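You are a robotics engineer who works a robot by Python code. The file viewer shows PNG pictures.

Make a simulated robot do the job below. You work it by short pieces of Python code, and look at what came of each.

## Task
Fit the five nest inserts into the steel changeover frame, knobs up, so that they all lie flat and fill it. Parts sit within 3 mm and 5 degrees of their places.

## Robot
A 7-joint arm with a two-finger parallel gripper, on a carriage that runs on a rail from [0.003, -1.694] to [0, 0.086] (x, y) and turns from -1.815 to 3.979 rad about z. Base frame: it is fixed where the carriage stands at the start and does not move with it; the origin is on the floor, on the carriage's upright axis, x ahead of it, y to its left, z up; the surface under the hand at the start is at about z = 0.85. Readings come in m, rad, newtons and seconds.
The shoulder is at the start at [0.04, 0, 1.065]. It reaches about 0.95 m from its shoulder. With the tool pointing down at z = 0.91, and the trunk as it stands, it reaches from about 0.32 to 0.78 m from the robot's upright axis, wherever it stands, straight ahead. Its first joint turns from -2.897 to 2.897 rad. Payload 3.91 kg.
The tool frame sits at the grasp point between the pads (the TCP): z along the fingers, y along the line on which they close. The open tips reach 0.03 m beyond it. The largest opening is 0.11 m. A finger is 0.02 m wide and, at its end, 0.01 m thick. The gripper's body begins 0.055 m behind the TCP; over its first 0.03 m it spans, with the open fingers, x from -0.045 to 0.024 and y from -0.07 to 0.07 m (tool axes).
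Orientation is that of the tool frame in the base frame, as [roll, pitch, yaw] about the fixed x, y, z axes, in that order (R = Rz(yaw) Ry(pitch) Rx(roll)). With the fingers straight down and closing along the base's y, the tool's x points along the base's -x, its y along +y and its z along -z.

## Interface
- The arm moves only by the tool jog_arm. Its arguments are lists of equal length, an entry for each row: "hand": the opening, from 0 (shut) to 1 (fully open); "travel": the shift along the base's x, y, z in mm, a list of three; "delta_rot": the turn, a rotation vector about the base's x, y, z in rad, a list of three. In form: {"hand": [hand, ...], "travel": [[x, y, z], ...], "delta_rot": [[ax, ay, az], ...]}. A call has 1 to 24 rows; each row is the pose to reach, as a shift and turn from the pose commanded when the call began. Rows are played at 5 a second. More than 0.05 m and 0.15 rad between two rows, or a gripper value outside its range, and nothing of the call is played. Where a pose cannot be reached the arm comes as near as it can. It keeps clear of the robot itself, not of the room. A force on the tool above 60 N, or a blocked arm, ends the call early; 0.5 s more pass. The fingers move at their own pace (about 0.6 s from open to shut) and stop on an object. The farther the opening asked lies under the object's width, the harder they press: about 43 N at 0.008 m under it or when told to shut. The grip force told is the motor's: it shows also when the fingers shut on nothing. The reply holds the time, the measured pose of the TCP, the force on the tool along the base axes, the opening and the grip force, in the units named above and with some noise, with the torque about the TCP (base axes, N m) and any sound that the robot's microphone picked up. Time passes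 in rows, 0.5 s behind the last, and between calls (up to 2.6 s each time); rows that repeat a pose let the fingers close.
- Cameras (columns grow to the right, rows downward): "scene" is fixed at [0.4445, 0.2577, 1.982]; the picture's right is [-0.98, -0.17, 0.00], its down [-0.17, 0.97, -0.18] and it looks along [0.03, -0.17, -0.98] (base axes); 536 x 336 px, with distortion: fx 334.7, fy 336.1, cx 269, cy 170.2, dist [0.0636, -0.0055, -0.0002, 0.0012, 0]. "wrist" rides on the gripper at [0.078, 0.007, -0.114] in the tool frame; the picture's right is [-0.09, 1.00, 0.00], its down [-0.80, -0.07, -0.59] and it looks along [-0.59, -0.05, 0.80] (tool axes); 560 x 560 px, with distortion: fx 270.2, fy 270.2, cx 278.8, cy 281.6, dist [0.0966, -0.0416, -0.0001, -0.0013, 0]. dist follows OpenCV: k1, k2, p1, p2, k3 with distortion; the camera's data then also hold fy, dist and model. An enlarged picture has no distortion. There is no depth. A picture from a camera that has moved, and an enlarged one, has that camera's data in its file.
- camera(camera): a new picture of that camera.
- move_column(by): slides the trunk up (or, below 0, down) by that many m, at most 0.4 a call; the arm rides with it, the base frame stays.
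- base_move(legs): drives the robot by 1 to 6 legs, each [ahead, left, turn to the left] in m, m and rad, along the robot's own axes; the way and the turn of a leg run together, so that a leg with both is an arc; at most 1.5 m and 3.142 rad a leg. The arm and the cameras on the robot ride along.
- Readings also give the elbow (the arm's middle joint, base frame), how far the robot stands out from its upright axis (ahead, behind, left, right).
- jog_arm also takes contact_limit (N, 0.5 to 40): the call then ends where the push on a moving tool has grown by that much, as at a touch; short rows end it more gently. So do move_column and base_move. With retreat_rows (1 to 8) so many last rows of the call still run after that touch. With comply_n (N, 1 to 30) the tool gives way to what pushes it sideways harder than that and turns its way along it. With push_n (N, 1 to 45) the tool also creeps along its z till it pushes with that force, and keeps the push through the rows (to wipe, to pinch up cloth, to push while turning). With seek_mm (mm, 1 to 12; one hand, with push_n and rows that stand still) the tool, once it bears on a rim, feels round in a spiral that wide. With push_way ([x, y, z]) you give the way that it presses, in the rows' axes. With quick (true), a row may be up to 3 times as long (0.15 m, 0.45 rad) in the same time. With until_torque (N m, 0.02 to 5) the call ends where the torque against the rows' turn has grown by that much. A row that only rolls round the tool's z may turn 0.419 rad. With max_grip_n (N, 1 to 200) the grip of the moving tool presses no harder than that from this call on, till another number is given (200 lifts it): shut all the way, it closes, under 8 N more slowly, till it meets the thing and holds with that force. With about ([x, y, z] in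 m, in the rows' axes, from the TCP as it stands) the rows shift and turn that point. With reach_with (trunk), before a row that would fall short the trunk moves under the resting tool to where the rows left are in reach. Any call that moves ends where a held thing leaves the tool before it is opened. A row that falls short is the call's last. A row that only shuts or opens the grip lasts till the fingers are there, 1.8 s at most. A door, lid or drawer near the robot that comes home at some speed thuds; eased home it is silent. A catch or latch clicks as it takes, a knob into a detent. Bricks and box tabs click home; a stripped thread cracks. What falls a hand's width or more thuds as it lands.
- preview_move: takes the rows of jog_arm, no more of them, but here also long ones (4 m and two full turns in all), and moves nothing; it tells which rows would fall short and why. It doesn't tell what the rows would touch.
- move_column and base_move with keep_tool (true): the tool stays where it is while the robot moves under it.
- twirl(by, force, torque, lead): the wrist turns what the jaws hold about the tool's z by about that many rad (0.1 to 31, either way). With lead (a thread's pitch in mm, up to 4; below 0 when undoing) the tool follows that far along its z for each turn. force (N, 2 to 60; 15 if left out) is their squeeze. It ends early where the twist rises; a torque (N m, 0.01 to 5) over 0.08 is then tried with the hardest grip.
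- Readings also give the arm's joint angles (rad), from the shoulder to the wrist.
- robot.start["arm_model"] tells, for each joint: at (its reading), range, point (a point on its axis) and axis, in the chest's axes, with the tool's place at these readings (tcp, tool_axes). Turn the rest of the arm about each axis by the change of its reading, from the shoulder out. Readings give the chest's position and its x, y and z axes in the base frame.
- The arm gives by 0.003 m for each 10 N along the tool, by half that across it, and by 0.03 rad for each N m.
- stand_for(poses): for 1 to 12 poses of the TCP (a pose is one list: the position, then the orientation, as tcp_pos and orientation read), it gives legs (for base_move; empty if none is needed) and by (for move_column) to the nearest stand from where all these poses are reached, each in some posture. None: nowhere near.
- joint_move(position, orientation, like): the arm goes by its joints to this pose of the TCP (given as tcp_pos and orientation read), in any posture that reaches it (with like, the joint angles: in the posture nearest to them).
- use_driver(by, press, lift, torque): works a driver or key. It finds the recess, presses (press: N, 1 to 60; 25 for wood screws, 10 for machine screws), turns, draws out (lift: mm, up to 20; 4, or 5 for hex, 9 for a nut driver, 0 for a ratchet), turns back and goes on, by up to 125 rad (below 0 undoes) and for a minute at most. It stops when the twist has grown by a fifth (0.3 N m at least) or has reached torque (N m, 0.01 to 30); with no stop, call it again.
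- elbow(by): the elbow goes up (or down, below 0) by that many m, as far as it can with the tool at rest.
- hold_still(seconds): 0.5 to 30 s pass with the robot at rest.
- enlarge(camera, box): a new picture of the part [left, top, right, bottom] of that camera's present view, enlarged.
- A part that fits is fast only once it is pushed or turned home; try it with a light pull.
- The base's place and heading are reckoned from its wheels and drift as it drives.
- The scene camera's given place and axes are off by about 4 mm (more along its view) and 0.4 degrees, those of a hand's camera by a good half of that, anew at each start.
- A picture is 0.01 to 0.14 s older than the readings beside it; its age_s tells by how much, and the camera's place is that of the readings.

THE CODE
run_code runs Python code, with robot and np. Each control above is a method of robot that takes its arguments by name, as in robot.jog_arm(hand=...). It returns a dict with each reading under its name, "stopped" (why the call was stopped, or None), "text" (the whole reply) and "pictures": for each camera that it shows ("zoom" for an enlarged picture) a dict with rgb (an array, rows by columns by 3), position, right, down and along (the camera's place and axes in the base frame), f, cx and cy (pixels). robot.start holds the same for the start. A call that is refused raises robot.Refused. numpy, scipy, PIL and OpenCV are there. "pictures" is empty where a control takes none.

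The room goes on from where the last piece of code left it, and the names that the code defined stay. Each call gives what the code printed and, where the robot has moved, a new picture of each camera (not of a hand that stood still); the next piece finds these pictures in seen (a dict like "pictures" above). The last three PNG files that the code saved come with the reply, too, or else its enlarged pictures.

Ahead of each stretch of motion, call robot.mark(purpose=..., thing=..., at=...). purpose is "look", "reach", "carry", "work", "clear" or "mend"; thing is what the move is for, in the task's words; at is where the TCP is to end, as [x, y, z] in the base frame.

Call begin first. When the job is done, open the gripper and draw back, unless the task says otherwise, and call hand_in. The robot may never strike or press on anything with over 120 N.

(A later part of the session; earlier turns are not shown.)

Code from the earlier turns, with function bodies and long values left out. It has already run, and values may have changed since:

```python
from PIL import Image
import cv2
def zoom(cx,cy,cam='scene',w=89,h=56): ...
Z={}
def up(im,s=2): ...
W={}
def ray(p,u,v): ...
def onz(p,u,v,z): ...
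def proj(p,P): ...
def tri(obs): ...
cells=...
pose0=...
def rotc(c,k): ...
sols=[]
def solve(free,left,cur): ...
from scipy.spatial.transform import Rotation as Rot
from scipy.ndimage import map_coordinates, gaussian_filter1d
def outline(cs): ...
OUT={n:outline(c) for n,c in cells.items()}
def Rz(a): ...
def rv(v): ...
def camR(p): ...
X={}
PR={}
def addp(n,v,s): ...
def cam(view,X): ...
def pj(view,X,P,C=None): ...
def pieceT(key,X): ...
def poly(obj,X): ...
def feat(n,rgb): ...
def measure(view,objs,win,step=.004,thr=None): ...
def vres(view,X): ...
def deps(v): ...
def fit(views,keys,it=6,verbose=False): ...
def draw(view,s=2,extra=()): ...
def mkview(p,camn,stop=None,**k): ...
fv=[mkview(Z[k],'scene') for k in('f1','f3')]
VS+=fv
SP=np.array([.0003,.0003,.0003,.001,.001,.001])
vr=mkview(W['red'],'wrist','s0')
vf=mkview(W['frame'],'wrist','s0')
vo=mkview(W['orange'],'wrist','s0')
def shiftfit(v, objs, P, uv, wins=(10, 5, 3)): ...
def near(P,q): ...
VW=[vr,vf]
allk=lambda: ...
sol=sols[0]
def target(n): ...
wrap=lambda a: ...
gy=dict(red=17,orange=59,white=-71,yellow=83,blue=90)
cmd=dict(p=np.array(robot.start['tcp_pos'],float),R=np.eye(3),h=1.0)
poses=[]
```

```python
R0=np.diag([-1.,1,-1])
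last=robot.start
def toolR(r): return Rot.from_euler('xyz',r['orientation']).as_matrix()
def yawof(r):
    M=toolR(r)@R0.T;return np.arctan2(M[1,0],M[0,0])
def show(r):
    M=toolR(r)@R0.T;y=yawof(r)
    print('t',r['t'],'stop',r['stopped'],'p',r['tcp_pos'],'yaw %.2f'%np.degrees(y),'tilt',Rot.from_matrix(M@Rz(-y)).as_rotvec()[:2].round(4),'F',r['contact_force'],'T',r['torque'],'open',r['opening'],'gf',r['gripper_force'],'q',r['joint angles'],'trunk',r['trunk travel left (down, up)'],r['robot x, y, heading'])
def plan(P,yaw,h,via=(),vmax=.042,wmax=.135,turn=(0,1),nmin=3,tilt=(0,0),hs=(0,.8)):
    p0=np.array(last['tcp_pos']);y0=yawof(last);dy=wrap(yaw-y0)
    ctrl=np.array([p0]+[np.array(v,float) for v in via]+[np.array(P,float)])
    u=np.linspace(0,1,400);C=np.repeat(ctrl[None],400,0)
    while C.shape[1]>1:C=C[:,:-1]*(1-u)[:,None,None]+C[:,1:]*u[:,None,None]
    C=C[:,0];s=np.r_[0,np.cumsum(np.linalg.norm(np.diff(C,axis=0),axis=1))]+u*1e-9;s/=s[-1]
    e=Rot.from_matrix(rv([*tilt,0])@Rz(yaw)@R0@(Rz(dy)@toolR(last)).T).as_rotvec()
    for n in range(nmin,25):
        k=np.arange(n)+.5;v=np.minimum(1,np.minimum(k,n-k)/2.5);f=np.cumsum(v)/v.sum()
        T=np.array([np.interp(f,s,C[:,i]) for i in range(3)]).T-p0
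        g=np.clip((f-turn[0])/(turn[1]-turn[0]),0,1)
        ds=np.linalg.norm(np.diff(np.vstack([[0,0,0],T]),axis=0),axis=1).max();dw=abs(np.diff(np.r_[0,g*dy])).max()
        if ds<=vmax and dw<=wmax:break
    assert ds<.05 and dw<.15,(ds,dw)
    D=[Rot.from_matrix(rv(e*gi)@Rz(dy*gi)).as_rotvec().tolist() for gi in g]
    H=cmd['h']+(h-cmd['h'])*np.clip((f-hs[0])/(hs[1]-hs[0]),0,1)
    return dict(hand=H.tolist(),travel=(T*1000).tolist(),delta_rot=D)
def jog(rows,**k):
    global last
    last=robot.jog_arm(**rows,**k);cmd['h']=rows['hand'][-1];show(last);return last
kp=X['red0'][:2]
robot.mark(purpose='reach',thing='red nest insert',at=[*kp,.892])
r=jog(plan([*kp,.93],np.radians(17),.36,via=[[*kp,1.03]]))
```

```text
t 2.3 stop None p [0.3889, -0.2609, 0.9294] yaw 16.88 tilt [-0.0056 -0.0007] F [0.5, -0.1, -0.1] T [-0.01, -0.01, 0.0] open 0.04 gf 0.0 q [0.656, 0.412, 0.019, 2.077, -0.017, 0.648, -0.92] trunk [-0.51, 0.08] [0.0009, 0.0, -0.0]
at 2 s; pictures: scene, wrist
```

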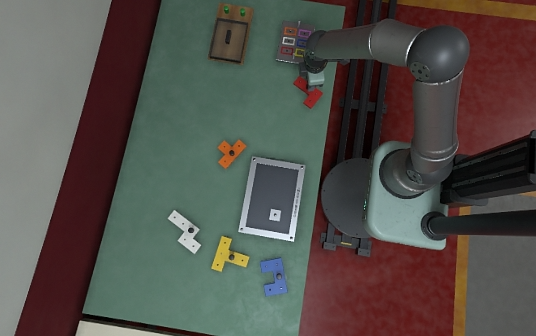

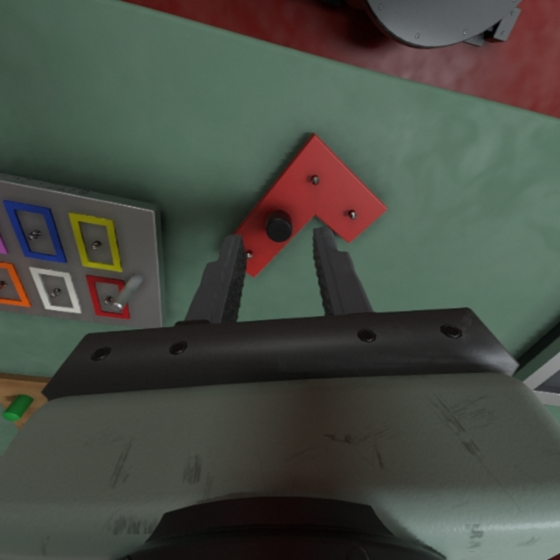

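```python
def boxpts(x0,x1,y0,y1,z0,z1): return np.array([[x,y,z] for x in(x0,x1) for y in(y0,y1) for z in(z0,z1)])
def handmask(v):
    r=v['r'];o=r['opening']/2;R=toolR(r);T=np.array(r['tcp_pos']);H,Wd=v['pic']['rgb'].shape[:2];m=np.zeros((H,Wd),np.uint8)
    B=[boxpts(-.04,.026,-.072,.072,-.075,-.054)]
    for s in(-1,1):
        B+=[boxpts(-.012,.012,s*(o-.002),s*(o+.013),0,.032),boxpts(-.014,.014,s*(o-.002),s*(o+.019),-.055,.012)]
    vv=dict(v,stop=None)
    for b in B: cv2.fillConvexPoly(m,cv2.convexHull(pj(vv,X,b@R.T+T).astype(np.int32)),1)
    return m
def occ(v,Q,obj):
    u=pj(v,X,Q)[0].round().astype(int);m=v['mask']
    if 0<=u[0]<m.shape[1] and 0<=u[1]<m.shape[0]: return m[u[1],u[0]]>0
    return True
ns=[0]
def newstop():
    ns[0]+=1;k='s%d'%ns[0];addp(k,np.zeros(6),SP);return k
def wview(st,box):
    r=robot.enlarge(camera='wrist',box=[float(b) for b in box]);v=mkview(r['pictures']['zoom'],'wrist',st,r=last,occ=occ);v['mask']=handmask(v);return v
def boxfor(P,pad=14):
    U=proj(robot.camera(camera='wrist')['pictures']['wrist'],P);lo=np.clip(U.min(0)-pad,0,560);hi=np.clip(U.max(0)+pad,0,560)
    return [*lo,*hi]
def dm(v,s=2,extra=()):
    im=draw(v,s,extra);cs,_=cv2.findContours(cv2.resize(v['mask'],None,fx=s,fy=s,interpolation=0),cv2.RETR_LIST,cv2.CHAIN_APPROX_SIMPLE);cv2.drawContours(im,cs,-1,(255,255,0),1);return im
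for i in range(3):
    rr=robot.camera(camera='wrist');p=rr['pictures']['wrist'];print(p['position'],p['along'],p['right'],list(rr.keys()))
print(last['pictures']['wrist']['position'] if last['pictures'] else None, seen['wrist']['position'])
st=newstop();v=wview(st,boxfor(poly(('p','red','red0',1),X)))
Image.fromarray(dm(v,2,[poly(('p','red','red0',1),X)])).save('a.png')
```

```text
[ 0.3113 -0.2758  1.0434] [ 0.5834  0.1193 -0.8034] [-0.206   0.9786 -0.0042] ['stopped', 'text', 'taken', 'pictures']
[ 0.3113 -0.2758  1.0434] [ 0.5834  0.1193 -0.8034] [-0.206   0.9786 -0.0042] ['stopped', 'text', 'taken', 'pictures']
[ 0.3113 -0.2758  1.0434] [ 0.5834  0.1193 -0.8034] [-0.206   0.9786 -0.0042] ['stopped', 'text', 'taken', 'pictures']
None [ 0.3113 -0.2758  1.0434]
at 2 s; pictures: a.png
```

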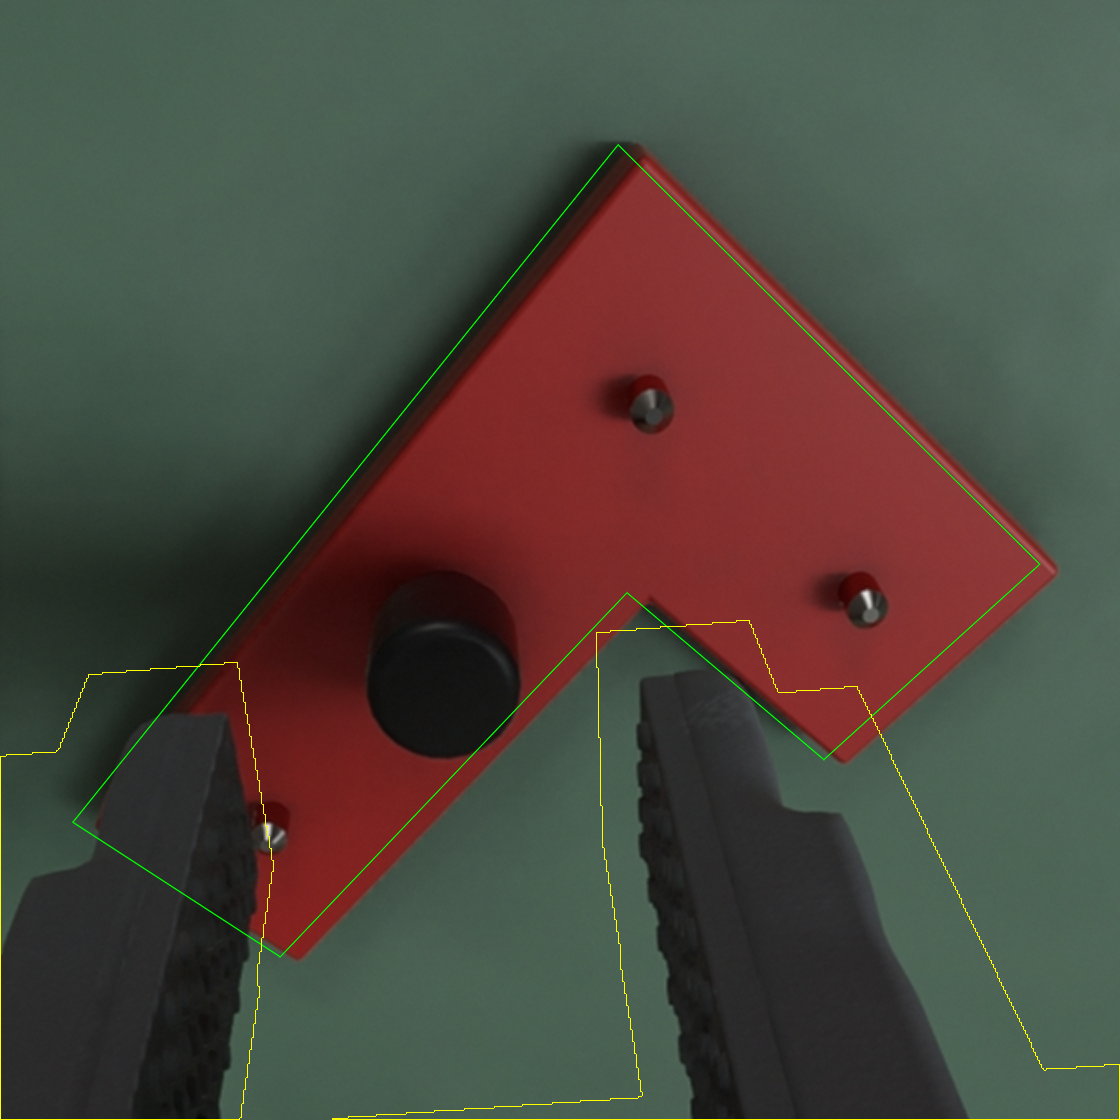

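```python
import inspect
def measure(view,objs,win,step=.003,thr=2.5,bottom=True):
    C=cam(view,X);rgb=view['pic']['rgb'];H,Wd=rgb.shape[:2];out=[]
    for o in objs:
        if o=='frame': todo=[(('f',k),'f') for k in ('in','out','blk')]
        elif o in('in','out','blk'): todo=[(('f',o),'f')]
        else: todo=[(('p',o[0],o[1],tp),o[0]) for tp in ((1,0) if bottom else (1,))]
        for obj,n in todo:
            F=feat(n,rgb);P=poly(obj,X);idx=[];uv=[];ss=[];bot=obj[0]=='p' and not obj[3]
            if bot: F=F/(feat('f',rgb)+10)*100 if n!='white' else np.log(F+10)*60
            for k in range(len(P)):
                a,b=P[k],P[(k+1)%len(P)];L=np.linalg.norm(b-a);e=(b-a)/L;nr=np.cross(e,[0,0,1])
                if obj[0]=='p':
                    vis=(C[1]-a)@nr>0
                    if vis==bool(obj[3]): continue
                for s in np.arange(.004,L-.003,step):
                    Q=a+e*s
                    if ((Q-C[1])@C[0])[2]<.03: continue
                    u,u2,u3=pj(view,X,[Q,Q+e*.001,Q+nr*.001],C)
                    if not(win+5<u[0]<Wd-win-5 and win+5<u[1]<H-win-5): continue
                    if view.get('occ') and view['occ'](view,Q,obj): continue
                    tg=(u2-u)/np.linalg.norm(u2-u);nn=np.array([tg[1],-tg[0]]);nn*=np.sign(nn@(u3-u))
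                    ts=np.arange(-win-3,win+3.01,.25)
                    pts=u+ts[:,None,None]*nn+np.arange(-3,4)[None,:,None]*tg
                    pr=map_coordinates(F,[pts[...,1],pts[...,0]],order=1).mean(1)
                    gr=-gaussian_filter1d(pr,3,order=1)*4;gr[:12]=0;gr[-12:]=0
                    i=int(gr.argmax())
                    if bot:
                        pk=[j for j in range(13,len(gr)-13) if gr[j]>=gr[j-1] and gr[j]>gr[j+1] and gr[j]>.4*gr[i]]
                        if pk:i=pk[-1]
                    if gr[i]<thr or i<=12 or i>=len(gr)-13: continue
                    dd=.5*(gr[i-1]-gr[i+1])/(gr[i-1]-2*gr[i]+gr[i+1])
                    idx.append(k);uv.append(u+nn*(ts[i]+dd*.25));ss.append(s/L)
            if idx: out.append((obj,np.array(idx),np.array(uv),np.array(ss)))
    view['m']=out;view['objs']=objs
addp('tip',[.0085,.0005,.03],np.array([.002,.001,.0005]))
_vres=vres;_deps=deps
def vres(v,X):
    if 'pts' not in v: return _vres(v,X)
    a,b,z=X['tip'];r=v['r'];o=r['opening']/2+b
    P=np.array([[sx*a,sy*o,z] for sx,sy,_,_ in v['pts']])@toolR(r).T+r['tcp_pos']
    return (pj(v,X,P)-np.array(v['pts'])[:,2:]).ravel()*.7
def deps(v): return {'wrist','fs','tip'} if 'pts' in v else _deps(v)
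vt0=mkview(W['fing'],'wrist',None,r=robot.start,pts=[(1,-1,109,210),(1,1,445.3,181),(-1,-1,126,256.3),(-1,1,439,230)])
vt1=mkview(v['pic'],'wrist',None,r=last,pts=[(1,-1,114,357),(1,1,320.3,338.3)])
def lock(vs,objs,wins=(16,8,4),**k):
    st=vs[0]['stop'];opr=PR[st];PR[st]=(X[st].copy(),np.array([.005]*3+[.005]*3))
    for w in wins:
        for v in vs: measure(v,objs,w,**k)
        fit(vs,[st])
    for v in vs: measure(v,objs,wins[-1],**k)
    PR[st]=opr
lock([v],[('red','red0')])
VW+=[v,vt0,vt1]
fit(VS+VW,allk(),it=10,verbose=True)
print(vres(vt0,X),vres(vt1,X))
def knob(key,h,r=.009):
    R,T=pieceT(key,X);a=np.linspace(0,2*np.pi,40,endpoint=False)
    return np.c_[r*np.cos(a),r*np.sin(a),np.full(40,X['t'][0]+h)]@R.T+T
Image.fromarray(dm(v,2,[knob('red0',0),knob('red0',.018)])).save('a.png')
```

```text
scene [ 2.16 -1.83 -0.17  2.16  3.24  2.3 ] +- [2.4  2.14 3.99 1.65 2.08 2.46]
wrist [-0.21  0.45  0.37  0.91  2.18  4.12] +- [0.44 0.48 1.81 1.65 1.94 1.94]
fs [0.7 1.1] +- [3.36 2.22]
zt [853.94] +- [1.81]
t [8.78] +- [0.62]
c [35.77] +- [0.1]
g [0.53] +- [0.05]
frame [447.52 144.93   3.85] +- [1.32 1.19 2.39]
fd [ 0.37  0.48 19.6  17.12 18.45] +- [0.12 0.18 0.07 0.12 0.8 ]
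white0 [ 689.35  293.61   -0.     -0.     -0.   -464.71] +- [1.88 1.73 0.01 0.1  0.1  3.21]
yellow0 [ 544.18  353.88   -0.     -0.      0.   -128.17] +- [1.79 1.78 0.01 0.1  0.1  3.31]
blue0 [384.63 385.18   0.     0.     0.   347.3 ] +- [1.76 1.83 0.01 0.1  0.1  3.49]
orange0 [ 608.68   19.47   -0.     -0.      0.   -548.7 ] +- [1.32 1.04 0.01 0.1  0.1  4.05]
red0 [ 388.99 -260.49   -0.     -0.      0.   -490.68] +- [0.9  0.51 0.01 0.1  0.1  2.53]
s0 [ 0.06  0.28 -0.03  0.79 -0.03  0.23] +- [0.28 0.27 0.29 0.9  0.91 0.91]
s1 [-0.04 -0.26  0.02 -0.4   0.1  -0.31] +- [0.28 0.28 0.29 0.97 0.97 0.93]
tip [ 8.17  0.55 30.06] +- [0.27 0.52 0.49]
med res [0.1, 0.07, 0.23, 0.07, 0.18, 0.07, 0.06, 0.09, 0.15, 0.06]
[ 5.0791  3.7808 -0.0561  5.1008  2.371  -0.6933  0.4204  0.8087] [-2.5139 -0.6513 -4.7301  0.4715]
at 2 s; pictures: a.png
```

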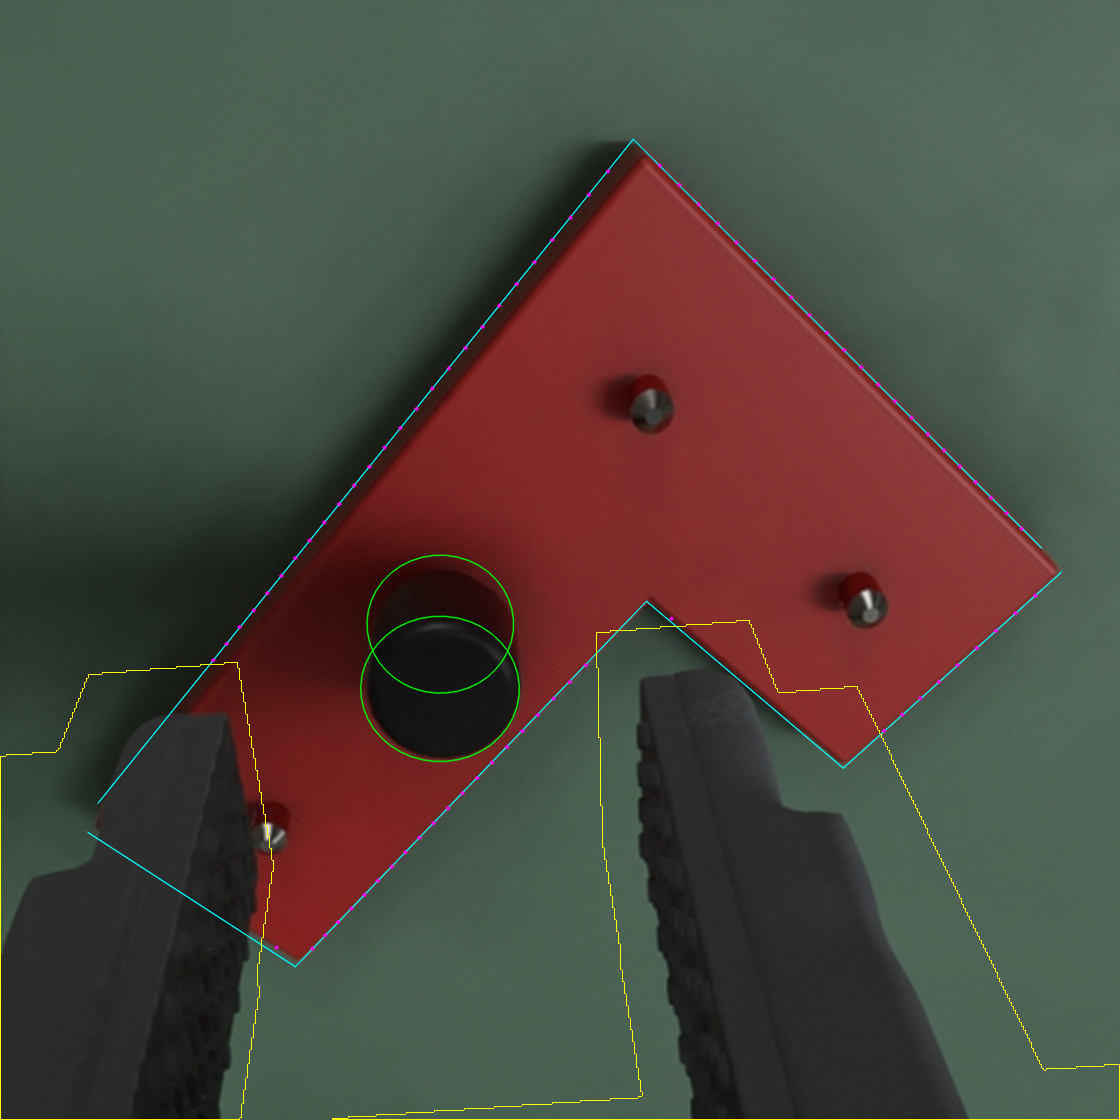

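```python
am=robot.start['arm_model']
def fk(r):
    q=np.array(r['joint angles'])-am['at'];R=np.eye(3);T=np.zeros(3)
    for a,p,d in zip(am['axis'],am['point'],q):
        a=np.array(a)/np.linalg.norm(a);M=rv(a*d);T=T+R@(np.array(p)-M@p);R=R@M
    return R@np.array(am['tool_axes']).T,R@am['tcp']+T+r['chest position']
def chk(r,p):
    R=toolR(r);Rf,Tf=fk(r)
    print('cam in tool',R.T@(p['position']-r['tcp_pos']),Rot.from_matrix(R.T@camR(p)).as_rotvec(),'fk-tcp',(Tf-r['tcp_pos'])*1000,Rot.from_matrix(Rf@R.T).as_rotvec()*1000,r['chest position'])
chk(robot.start,robot.start['pictures']['wrist']);chk(last,v['pic'])
print(last['text']);print(rr['text'],rr['taken'])
print(robot.preview_move(hand=[.36],travel=[[0,0,-1]],delta_rot=[[0,0,0]]))
```

```text
cam in tool [ 0.081   0.0063 -0.1138] [-0.4799 -0.5273  1.5959] fk-tcp [-1.3194  0.1951  0.0183] [-1.8129  0.3363 -0.9437] [-0.0004, 0.0002, 1.0646]
cam in tool [ 0.0787  0.0076 -0.114 ] [-0.4844 -0.5263  1.596 ] fk-tcp [ 0.3042 -0.0591  0.2304] [ 0.6289 -1.4777  0.3544] [-0.0005, 0.0001, 1.0646]
t: 2.3
tcp_pos: [0.3889, -0.2609, 0.9294]
orientation: [-3.136, -0.001, -2.847]
contact_force: [0.5, -0.1, -0.1]
torque: [-0.01, -0.01, 0.0]
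opening: 0.04
gripper_force: 0.0
joint angles: [0.656, 0.412, 0.019, 2.077, -0.017, 0.648, -0.92]
elbow: [0.1902, -0.1127, 1.3997]
joints allow a turn about the tool's z of: [4.887, -2.967]
trunk travel left (down, up): [-0.51, 0.08]
robot x, y, heading: [0.0009, 0.0, -0.0]
stands out: [0.449, 0.209, 0.296, 1.904]
chest position: [-0.0005, 0.0001, 1.0646]
chest axes: [[1.0, 0.0, 0.0001], [0.0, 1.0, 0.0001], [-0.0001, -0.0001, 1.0]]
taken 
{'stopped': None, 'text': 'every row is in reach', 'every row is in reach': '', 'pictures': {}}
at 2 s; pictures: scene, wrist
```

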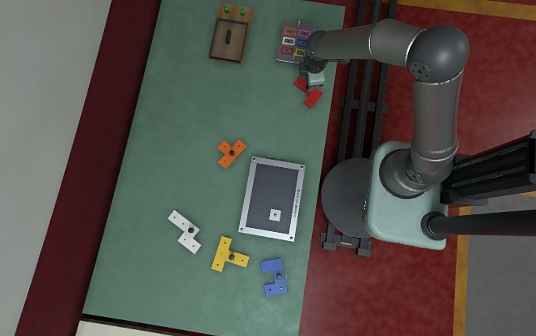

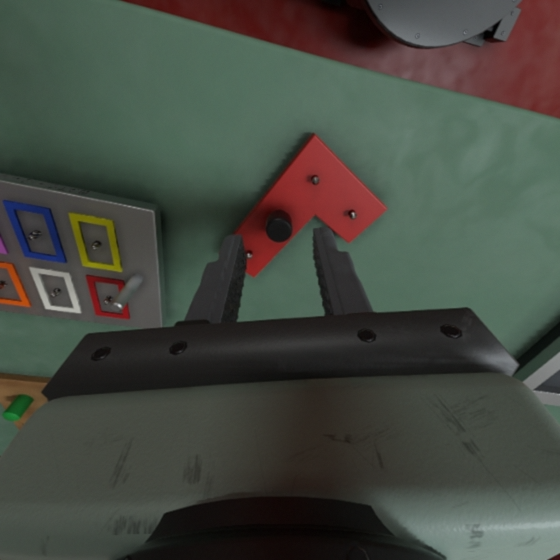

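```python
MT=np.array([.078,.007,-.114]);MR=rv([-.482,-.527,1.596])
SP[:]=[.0006,.0006,.0005,.0015,.0015,.0015]
for k in('s0','s1'):PR[k]=(np.zeros(6),SP.copy())
def fromtool(v,r):
    v['r']=r;v.setdefault('given',(v['pic']['position'].copy(),v['R'].copy()))
    v['pic']=dict(v['pic'],position=np.array(r['tcp_pos'])+toolR(r)@MT);v['R']=toolR(r)@MR
for w in(vr,vf,vt0):fromtool(w,robot.start)
for w in(v,vt1):fromtool(w,last)
def wview(st,box):
    r=robot.enlarge(camera='wrist',box=[float(b) for b in box]);v=mkview(r['pictures']['zoom'],'wrist',st,occ=occ);fromtool(v,last);v['mask']=handmask(v);return v
fit(VS+VW,allk(),it=15,verbose=True)
print(vres(vt0,X),vres(vt1,X))
Image.fromarray(dm(v,2,[knob('red0',0),knob('red0',.018)])).save('a.png')
```

```text
scene [ 1.33  0.38 -1.29  2.93  2.8   1.08] +- [2.4  2.2  4.02 1.7  2.07 2.64]
wrist [-0.18 -0.77  0.98  2.    0.73  1.65] +- [0.36 0.53 1.4  1.94 2.04 2.14]
fs [-0.43 -0.46] +- [3.37 2.42]
zt [850.73] +- [1.75]
t [9.16] +- [0.62]
c [35.94] +- [0.12]
g [0.52] +- [0.05]
frame [448.44 146.34   5.16] +- [1.28 1.36 2.58]
fd [ 0.33  0.44 19.68 17.19 18.81] +- [0.12 0.18 0.08 0.12 0.82]
white0 [ 691.11  295.95   -0.      0.     -0.   -463.11] +- [1.96 1.96 0.01 0.1  0.1  3.35]
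yellow0 [ 545.21  356.29   -0.     -0.      0.   -126.92] +- [1.8  2.04 0.01 0.1  0.1  3.46]
blue0 [384.99 387.49   0.     0.     0.   348.71] +- [1.74 2.1  0.01 0.1  0.1  3.55]
orange0 [ 610.5    20.52   -0.     -0.      0.   -547.34] +- [1.37 1.16 0.01 0.1  0.1  4.15]
red0 [ 390.14 -261.12    0.     -0.      0.   -489.69] +- [0.9  0.56 0.01 0.1  0.1  2.7 ]
s0 [-0.53 -0.12  0.1   0.21  0.94  0.05] +- [0.52 0.5  0.48 1.3  1.3  1.27]
s1 [ 0.59  0.12 -0.12  0.23 -0.55 -0.3 ] +- [0.52 0.51 0.48 1.43 1.44 1.31]
tip [ 9.21  0.66 29.96] +- [0.3  0.31 0.49]
med res [0.06, 0.09, 0.18, 0.04, 0.12, 0.09, 0.06, 0.12, 0.15, 0.09]
[ 0.9234 -1.3576  0.0758 -0.1869 -0.3109 -1.7073 -0.0525 -0.035 ] [ 0.136  -1.124   0.0314  0.1975]
at 2 s; pictures: a.png
```

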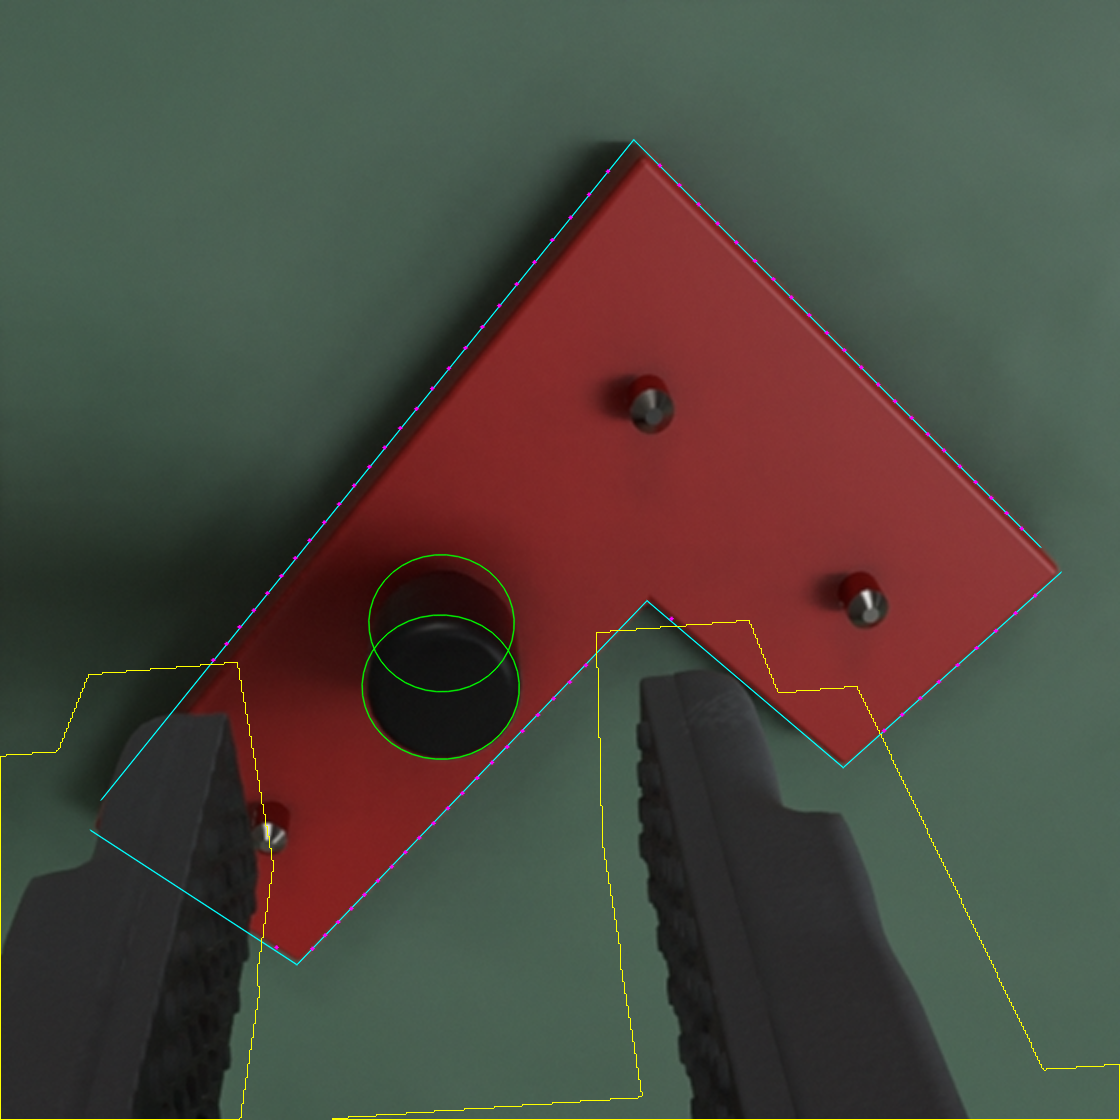

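```python
def truetool(st,r):
    e=X[st];R=rv(e[3:])@toolR(r);C=np.array(r['tcp_pos'])+toolR(r)@MT+e[:3]
    return R,C-R@MT
def graspxy(key,st):
    R,T=truetool(st,last);return X[key][:2]-(T-last['tcp_pos'])[:2]
g=graspxy('red0',st);print(g)
rows=plan([*g,.8935],np.radians(17),.36,nmin=4)
for k,x in(('hand',0.0),('travel',rows['travel'][-1]),('delta_rot',rows['delta_rot'][-1])): rows[k].append(x)
r=jog(rows)
st=newstop();vg=wview(st,boxfor(poly(('p','red','red0',1),X)));chk(last,dict(vg['pic'],position=vg['given'][0]))
Image.fromarray(dm(vg,2,[poly(('p','red','red0',1),X),knob('red0',.018)])).save('a.png')
```

```text
[ 0.3895 -0.2612]
t 3.9 stop None p [0.3899, -0.2609, 0.8942] yaw 16.94 tilt [0.0056 0.0007] F [0.1, 0.8, -0.6] T [0.0, -0.01, -0.02] open 0.0164 gf 43.3 q [0.661, 0.49, 0.021, 2.082, -0.012, 0.572, -0.927] trunk [-0.51, 0.08] [0.0009, 0.0, -0.0]
cam in tool [ 0.0785  0.0059 -0.113 ] [-0.4815 -0.5266  1.5978] fk-tcp [ 0.2708 -0.9411  0.1663] [-1.6297 -0.7977 -0.9252] [-0.0004, 0.0002, 1.0646]
at 4 s; pictures: scene, wrist, a.png
```

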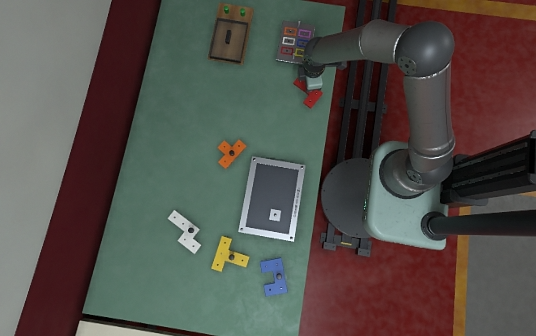

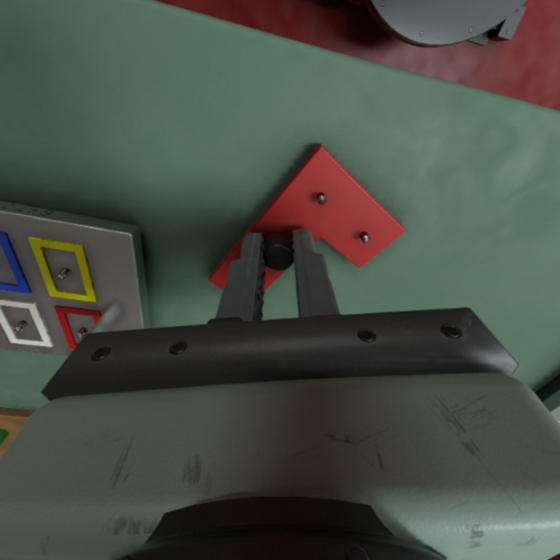

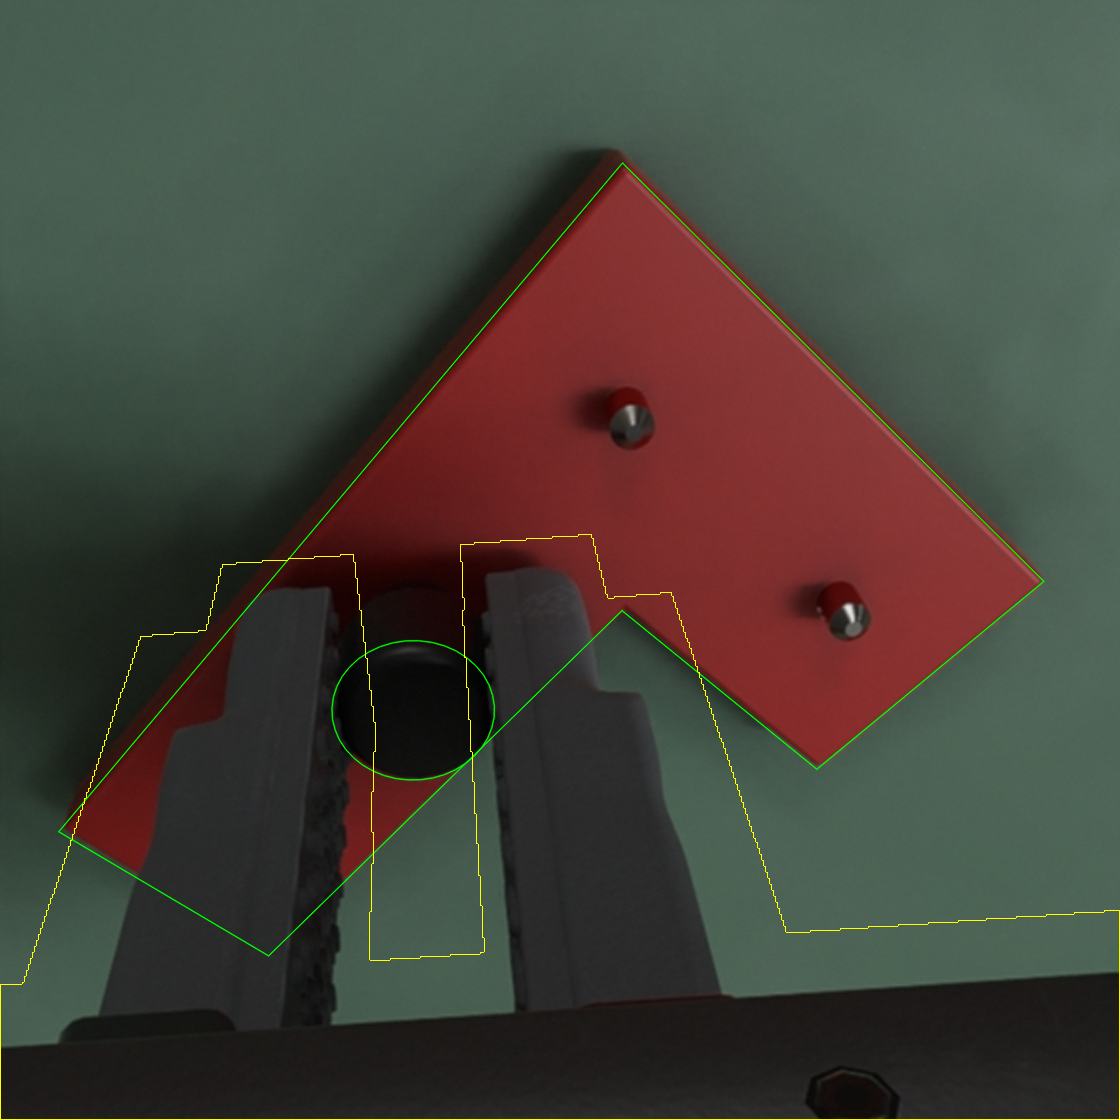

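```python
def handmask(v):
    r=v['r'];o=r['opening']/2;R=toolR(r);T=np.array(r['tcp_pos']);H,Wd=v['pic']['rgb'].shape[:2];m=np.zeros((H,Wd),np.uint8)
    B=[boxpts(-.04,.0245,-.072,.072,-.075,-.055)]
    for s in(-1,1):
        B+=[boxpts(-.0105,.0105,s*(o-.0008),s*(o+.012),0,.031),boxpts(-.011,.011,s*(o-.0008),s*(o+.017),-.055,.011)]
    vv=dict(v,stop=None)
    for b in B: cv2.fillConvexPoly(m,cv2.convexHull(pj(vv,X,b@R.T+T).astype(np.int32)),1)
    return m
vg['mask']=handmask(vg)
addp('redg',X['red0'],np.array([.002,.002,1e-4,.002,.002,.05]))
lock([vg],[('red','redg')],wins=(6,4));VW+=[vg];fit(VS+VW,allk(),it=8,verbose=['redg','red0',st,'t','g','c','zt'])
cmd['p']=np.array(last['tcp_pos']);cmd['R']=toolR(last)
def curve(pts,rad):
    pts=[np.array(p,float) for p in pts];C=[pts[0]]
    for i in range(1,len(pts)-1):
        a,b,c=pts[i-1:i+2];ra,rb=rad[i-1]
        p=b+(a-b)*min(ra/np.linalg.norm(a-b),1 if i==1 else .5);q=b+(c-b)*min(rb/np.linalg.norm(c-b),1 if i==len(pts)-2 else .5)
        C+=[p*(1-u)**2+2*b*u*(1-u)+q*u*u for u in np.linspace(0,1,30)]
    return np.array(C+[pts[-1]])
def plan(P,R,h,via=(),rad=(),vmax=.042,wmax=.135,turn=(0,0),nmin=3,hs=(0,.8)):
    # turn: path lengths at start and end over which the hand does not turn
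    p0=cmd['p'];C=curve([p0,*via,P],rad);s=np.r_[0,np.cumsum(np.linalg.norm(np.diff(C,axis=0),axis=1)+1e-9)];L=s[-1]
    w=Rot.from_matrix(R@cmd['R'].T).as_rotvec()
    for n in range(nmin,25):
        k=np.arange(n)+.5;v=np.minimum(1,np.minimum(k,n-k)/2.5);f=np.cumsum(v)/v.sum()
        T=np.array([np.interp(f*L,s,C[:,i]) for i in range(3)]).T-p0
        k0=np.interp(turn[0],np.r_[0,f*L],np.arange(n+1));k1=np.interp(L-turn[1],np.r_[0,f*L],np.arange(n+1))
        vv=np.clip(np.minimum(k-k0,k1-k)/1.5,0,1)+1e-9;g=np.cumsum(vv)/vv.sum()
        ds=np.linalg.norm(np.diff(np.vstack([[0,0,0],T]),axis=0),axis=1).max();dw=np.diff(np.r_[0,g]).max()*np.linalg.norm(w)
        if ds<=vmax and dw<=wmax:break
    assert ds<.05 and dw<.15,(ds,dw)
    H=cmd['h']+(h-cmd['h'])*np.clip((f-hs[0])/(hs[1]-hs[0]),0,1)
    return dict(hand=H.tolist(),travel=(T*1000).tolist(),delta_rot=np.outer(g,w).tolist())
def jog(rows,**k):
    global last
    last=robot.jog_arm(**rows,**k);show(last)
    if last['stopped']: cmd['p']=np.array(last['tcp_pos']);cmd['R']=toolR(last);print(last['text'])
    else: cmd['h']=rows['hand'][-1];cmd['p']=cmd['p']+np.array(rows['travel'][-1])/1000;cmd['R']=rv(rows['delta_rot'][-1])@cmd['R']
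    print(' meas-cmd',(last['tcp_pos']-cmd['p'])*1000,Rot.from_matrix(toolR(last)@cmd['R'].T).as_rotvec()*1000,[l for l in last['text'].split('\n') if 'sound' in l or 'hear' in l])
    return last
def inhand(key,st,r):
    R,T=truetool(st,r);Rp,Tp=pieceT(key,X);return R.T@Rp,R.T@(Tp-T)
def placepose(n,G,dz):
    tp,ta=target(n);R=Rz(ta)@G[0].T
    return np.r_[tp,X['zt'][0]+dz]-R@G[1],R
def flat(R):
    M=R@R0.T;return Rz(np.arctan2(M[1,0],M[0,0]))@R0
G=inhand('redg',st,last);print(G[1])
P,R=placepose('red',G,.026);R=flat(R);print(P)
rows=plan(P,R,0,via=[cmd['p']+[0,0,.06],[P[0],P[1],cmd['p'][2]+.06]],rad=[(.05,.08),(.07,.03)],turn=(.015,.03))
print(len(rows['hand']),robot.preview_move(**rows)['text'])
robot.mark(purpose='carry',thing='red nest insert',at=[P[0],P[1],.901])
r=jog(rows)
```

```text
zt [850.71] +- [1.58]
t [9.37] +- [0.6]
c [35.94] +- [0.1]
g [0.54] +- [0.05]
red0 [ 390.18 -261.1    -0.     -0.      0.   -489.65] +- [0.87 0.56 0.01 0.1  0.1  2.7 ]
s2 [ 0.02  0.01 -0.11 -0.12  0.04  0.  ] +- [0.58 0.58 0.42 1.46 1.47 1.5 ]
redg [ 389.93 -261.23    0.      0.2     0.03 -490.61] +- [0.85 0.67 0.1  1.94 1.98 3.52]
med res [0.06, 0.09, 0.21, 0.04, 0.09, 0.09, 0.06, 0.11, 0.15, 0.07, 0.06]
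[ 0.0001 -0.0006  0.0434]
[0.3949 0.1282 0.9201]
13 every row is in reach
t 6.9 stop None p [0.3958, 0.1279, 0.9203] yaw -44.55 tilt [-0.0004  0.0004] F [-0.4, -0.3, 0.3] T [-0.01, 0.03, -0.03] open 0.0164 gf 42.7 q [-0.302, 0.328, 0.047, 2.265, -0.028, 0.548, 1.148] trunk [-0.51, 0.08] [0.0009, 0.0, -0.0]
 meas-cmd [ 0.8718 -0.2825  0.2211] [-0.4219  0.4162  1.8325] []
at 7 s; pictures: scene, wrist
```

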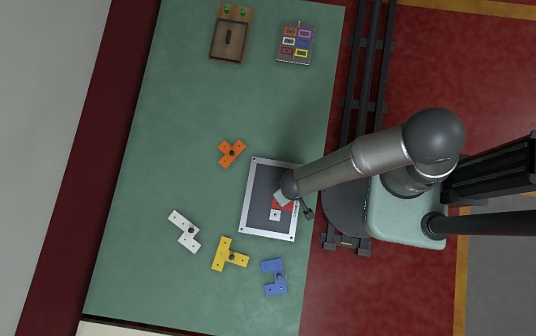

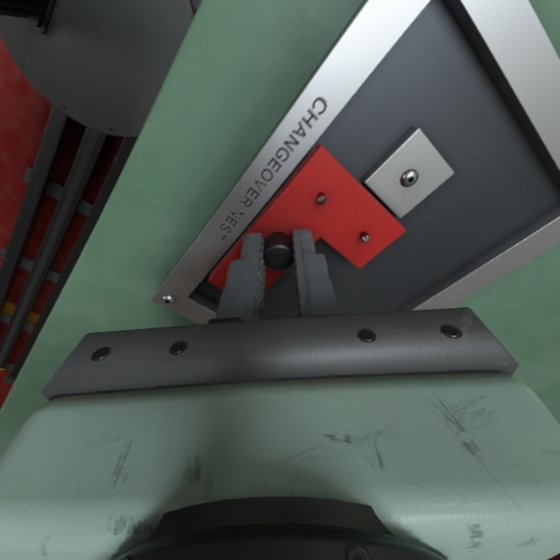

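```python
def setpose(key,Rp,Tp,sig):
    a=np.arctan2(Rp[1,0],Rp[0,0]);w=Rot.from_matrix(Rp@Rz(-a)).as_rotvec()
    addp(key,[Tp[0],Tp[1],Tp[2]-X['zt'][0],w[0],w[1],a],np.array(sig))
def piecemask(v,n,key,grow=.0012,plate=True):
    H,Wd=v['pic']['rgb'].shape[:2];m=np.zeros((H,Wd),np.uint8);R,T=pieceT(key,X);c=X['c'][0];h=c/2-X['g'][0]+grow;t=X['t'][0];C=cam(v,X)
    for i,j in cells[n]:
        q,hh=(.0095,.019) if (i,j)==(0,0) else (.003,.009)
        for b in ([boxpts(-h,h,-h,h,0,t)] if plate else [])+[boxpts(-q,q,-q,q,t,t+hh)]:
            P=(b+[i*c,j*c,0])@R.T+T
            if ((P-C[1])@C[0])[:,2].min()<.02: continue
            cv2.fillConvexPoly(m,cv2.convexHull(pj(v,X,P).round().astype(np.int32)),1)
    return m
def occ(v,Q,obj):
    u=pj(v,X,Q)[0].round().astype(int);m=v['mask']
    if not(0<=u[0]<m.shape[1] and 0<=u[1]<m.shape[0]): return True
    if m[u[1],u[0]]: return True
    return any(pm[u[1],u[0]] for k,pm in v.get('pm',{}).items() if obj[0]=='f' or obj[2]!=k)
st=newstop();Rt,Tt=truetool(st,last)
setpose('redh',Rt@G[0],Tt+Rt@G[1],[.002,.002,.0003,.003,.003,.02])
tiles=[[140,180,300,340],[225,60,385,220],[345,100,485,240],[400,190,560,350],[330,0,490,160],[420,0,560,170]]
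vs=[wview(st,b) for b in tiles]
vh=wview(st,boxfor(poly(('p','red','redh',1),X)))
chk(last,dict(vh['pic'],position=vh['given'][0]))
for w in vs:w['pm']={'redh':piecemask(w,'red','redh',.002)}
lock(vs,['frame'],wins=(14,7,4))
Image.fromarray(np.vstack([np.hstack([dm(w,1) for w in vs[i:i+3]]) for i in(0,3)])).save('a.png')
print(X[st]*1000)
```

```text
cam in tool [ 0.0786  0.0055 -0.1136] [-0.4826 -0.5254  1.598 ] fk-tcp [-0.0193  0.0349 -0.476 ] [ 1.2249 -1.2812  0.0072] [-0.0004, 0.0003, 1.0646]
[-1.7522 -0.6898 -0.13    1.5461 -0.0204  0.3206]
at 7 s; pictures: a.png
```

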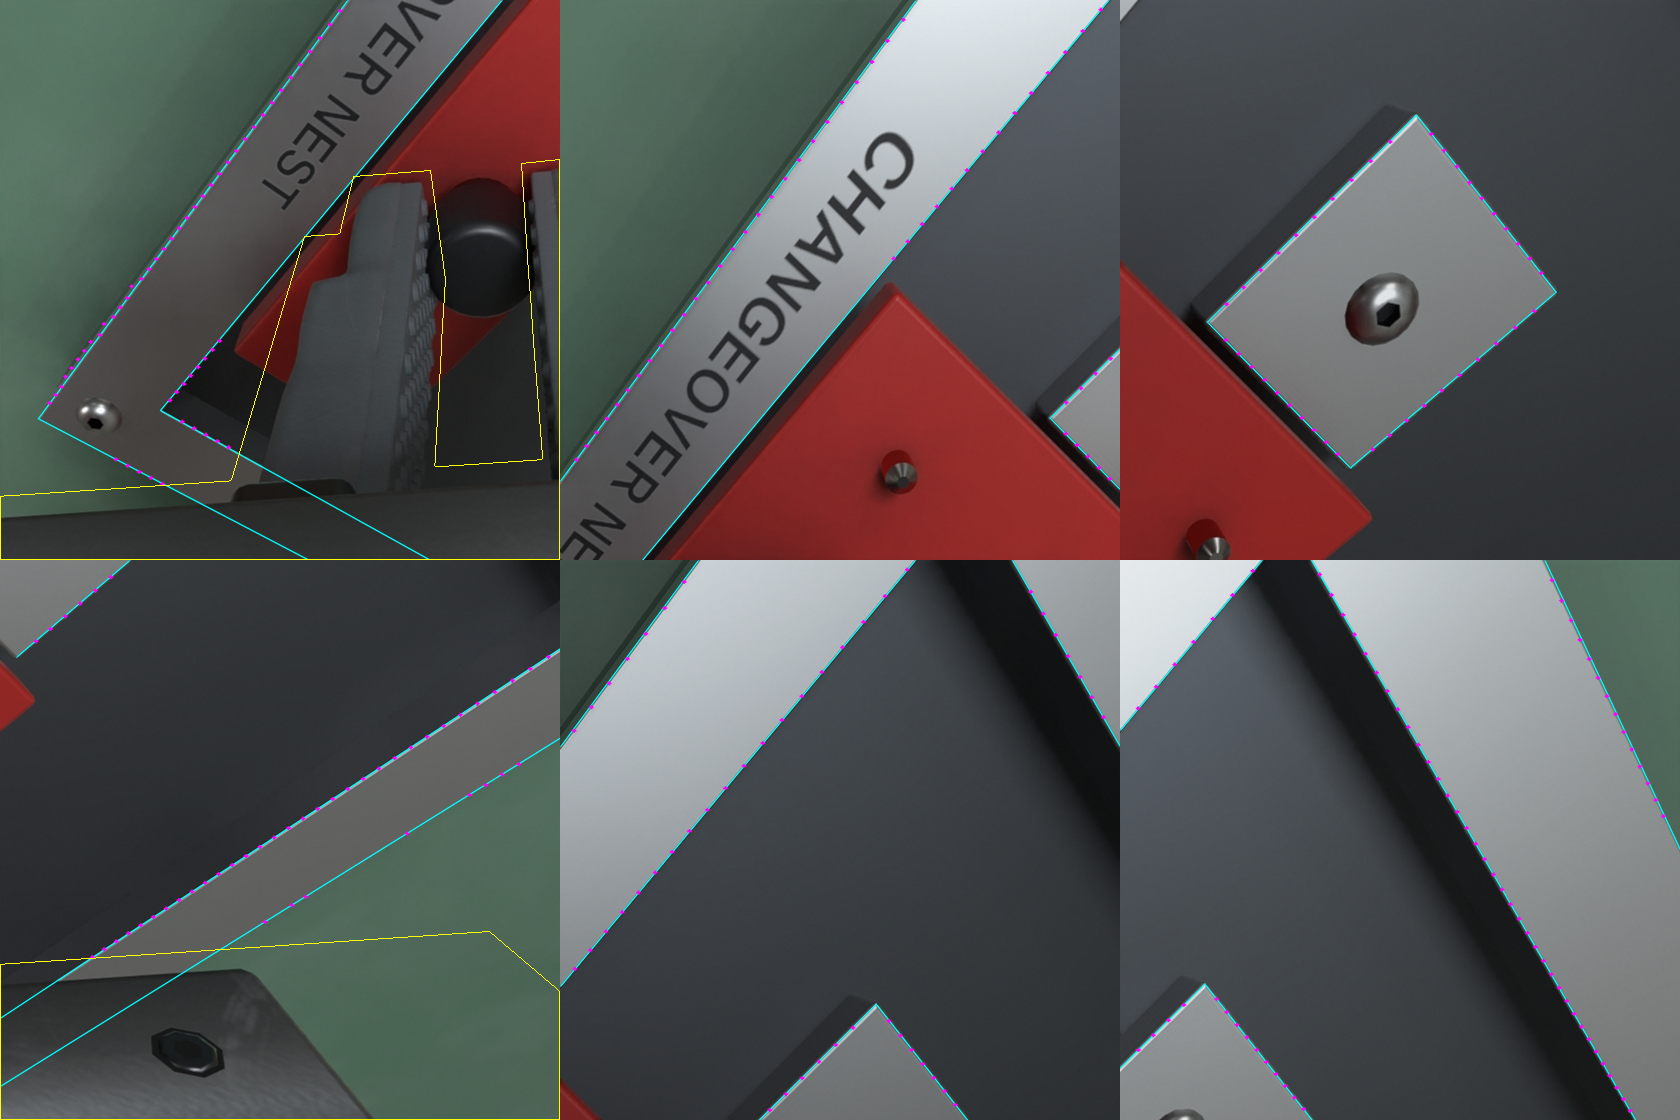

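```python
VW+=vs
fit(VS+VW,allk(),it=10,verbose=True)
G=inhand('redg','s2',vg['r'])
def heldfit(n,G,st,vh):
    Rt,Tt=truetool(st,last);key=n+'h'
    setpose(key,Rt@G[0],Tt+Rt@G[1],[.002,.002,.0003,.003,.003,.02]);print('pred',X[key]*1000)
    for bt in(False,True):
        for w in(8,4,3): measure(vh,[(n,key)],w,step=.002,bottom=bt);fit([vh],[key])
        print('meas',X[key]*1000)
    tp,ta=target(n);print('target',tp*1000,wrap(ta)*1000)
heldfit('red',G,st,vh)
def pinc(n,key,h,r=.001):
    R,T=pieceT(key,X);a=np.linspace(0,2*np.pi,16,endpoint=False);c=X['c'][0]
    return [np.c_[i*c+r*np.cos(a),j*c+r*np.sin(a),np.full(16,X['t'][0]+h)]@R.T+T for i,j in cells[n] if (i,j)!=(0,0)]
Image.fromarray(dm(vh,2,[knob('redh',.018),knob('redh',0)]+pinc('red','redh',.008))).save('a.png')
```

```text
scene [ 0.46 -0.09 -1.15  2.58  2.34  4.  ] +- [2.28 1.81 3.83 1.54 2.   1.75]
wrist [-0.2  -0.92  1.36  2.65  0.52  3.97] +- [0.29 0.48 1.28 1.42 1.44 1.52]
fs [-0.55  1.76] +- [3.24 1.41]
zt [849.93] +- [1.25]
t [9.44] +- [0.54]
c [35.94] +- [0.07]
g [0.54] +- [0.05]
frame [450.08 146.51   2.32] +- [0.68 0.64 1.72]
fd [ 0.45  0.55 19.61 17.19 18.78] +- [0.08 0.1  0.04 0.04 0.69]
white0 [ 693.42  295.58   -0.     -0.     -0.   -466.  ] +- [0.96 0.96 0.01 0.1  0.1  2.79]
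yellow0 [ 547.56  356.37   -0.      0.     -0.   -129.62] +- [0.91 0.96 0.01 0.1  0.1  2.9 ]
blue0 [387.26 388.03   0.     0.     0.   345.84] +- [0.94 1.   0.01 0.1  0.1  3.11]
orange0 [ 611.9    20.15   -0.     -0.      0.   -550.32] +- [0.7  0.62 0.01 0.1  0.1  3.63]
red0 [ 390.65 -260.87   -0.     -0.      0.   -492.14] +- [0.77 0.5  0.01 0.1  0.1  2.01]
s0 [-0.45 -0.14  0.22 -0.21  0.35 -0.55] +- [0.48 0.47 0.42 1.1  1.18 0.97]
s1 [ 0.82  0.23  0.02  0.43 -0.92 -0.31] +- [0.48 0.49 0.39 1.4  1.41 1.27]
tip [ 9.11  0.55 29.94] +- [0.3  0.29 0.49]
s2 [ 0.    0.01 -0.13 -0.17  0.05  0.01] +- [0.58 0.58 0.39 1.46 1.47 1.5 ]
redg [ 390.1  -261.18    0.01    0.28    0.06 -493.08] +- [0.8  0.66 0.1  1.93 1.98 3.12]
s3 [-0.36 -0.09 -0.12  0.98  0.3   0.03] +- [0.52 0.55 0.4  1.21 1.15 1.02]
redh [  395.31   127.57    26.22    -3.57     4.77 -1563.79] +- [ 2.   2.   0.3  3.   3.  20. ]
med res [0.1, 0.08, 0.24, 0.03, 0.07, 0.12, 0.07, 0.13, 0.15, 0.08, 0.05, 0.14, 0.11, 0.27, 0.32, 0.22, 0.07]
pred [  395.0462   127.4979    26.0503    -2.4967     4.9557 -1566.2351]
meas [  395.0363   127.7455    26.0321    -2.3385     4.9571 -1566.9671]
meas [  394.8681   127.83      26.2351    -2.2455     4.5851 -1567.2941]
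target [396.2019 128.417 ] -1568.480563639162
at 7 s; pictures: a.png
```

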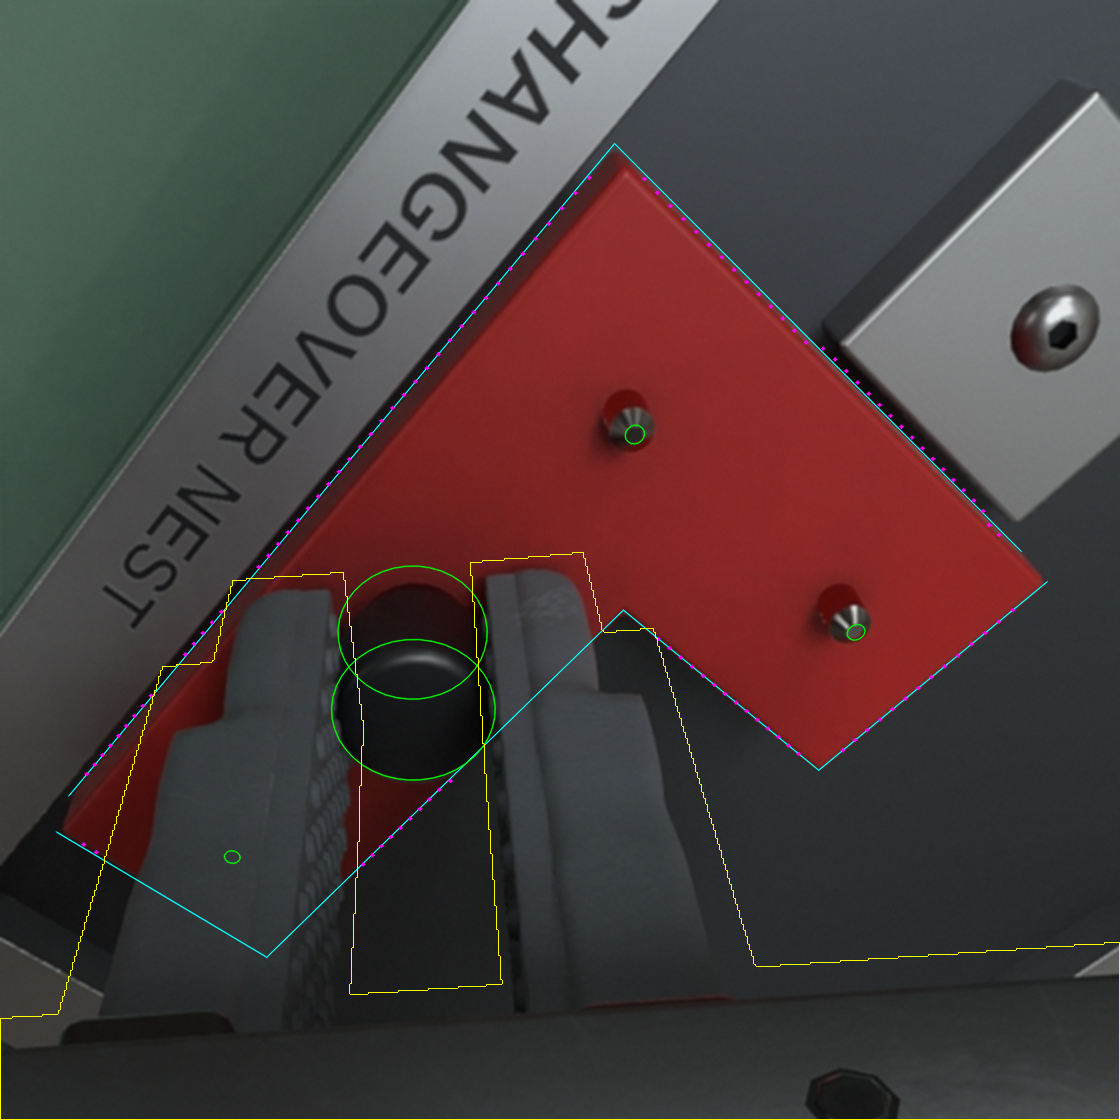

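```python
B=poly(('f','blk'),X)
for d in(0,.008,.009,.010,.011,.012):print(d,((pj(vh,X,B-[0,0,d])+.5)*2-.5).round(1).ravel())
w=vs[0];B=poly(('f','in'),X)
Image.fromarray(np.hstack([draw(vs[5],1,[B-[0,0,.010]]),np.clip(draw(vs[0],1,[B-[0,0,.010]])*2.,0,255).astype(np.uint8),draw(vs[2],1,[poly(('f','blk'),X)-[0,0,.010]])])).save('a.png')
```

```text
0 [ 843.5  344.1 1017.1  520.9 1266.6  307.7 1097.1   92.6]
0.008 [ 826.9  324.4  995.5  496.4 1233.3  289.2 1068.1   81.6]
0.009 [ 824.9  322.1  992.9  493.4 1229.3  287.  1064.6   80.3]
0.01 [ 823.   319.7  990.3  490.5 1225.3  284.8 1061.2   79. ]
0.011 [ 821.   317.4  987.8  487.6 1221.4  282.6 1057.8   77.7]
0.012 [ 819.1  315.1  985.3  484.8 1217.5  280.4 1054.4   76.5]
at 7 s; pictures: a.png
```

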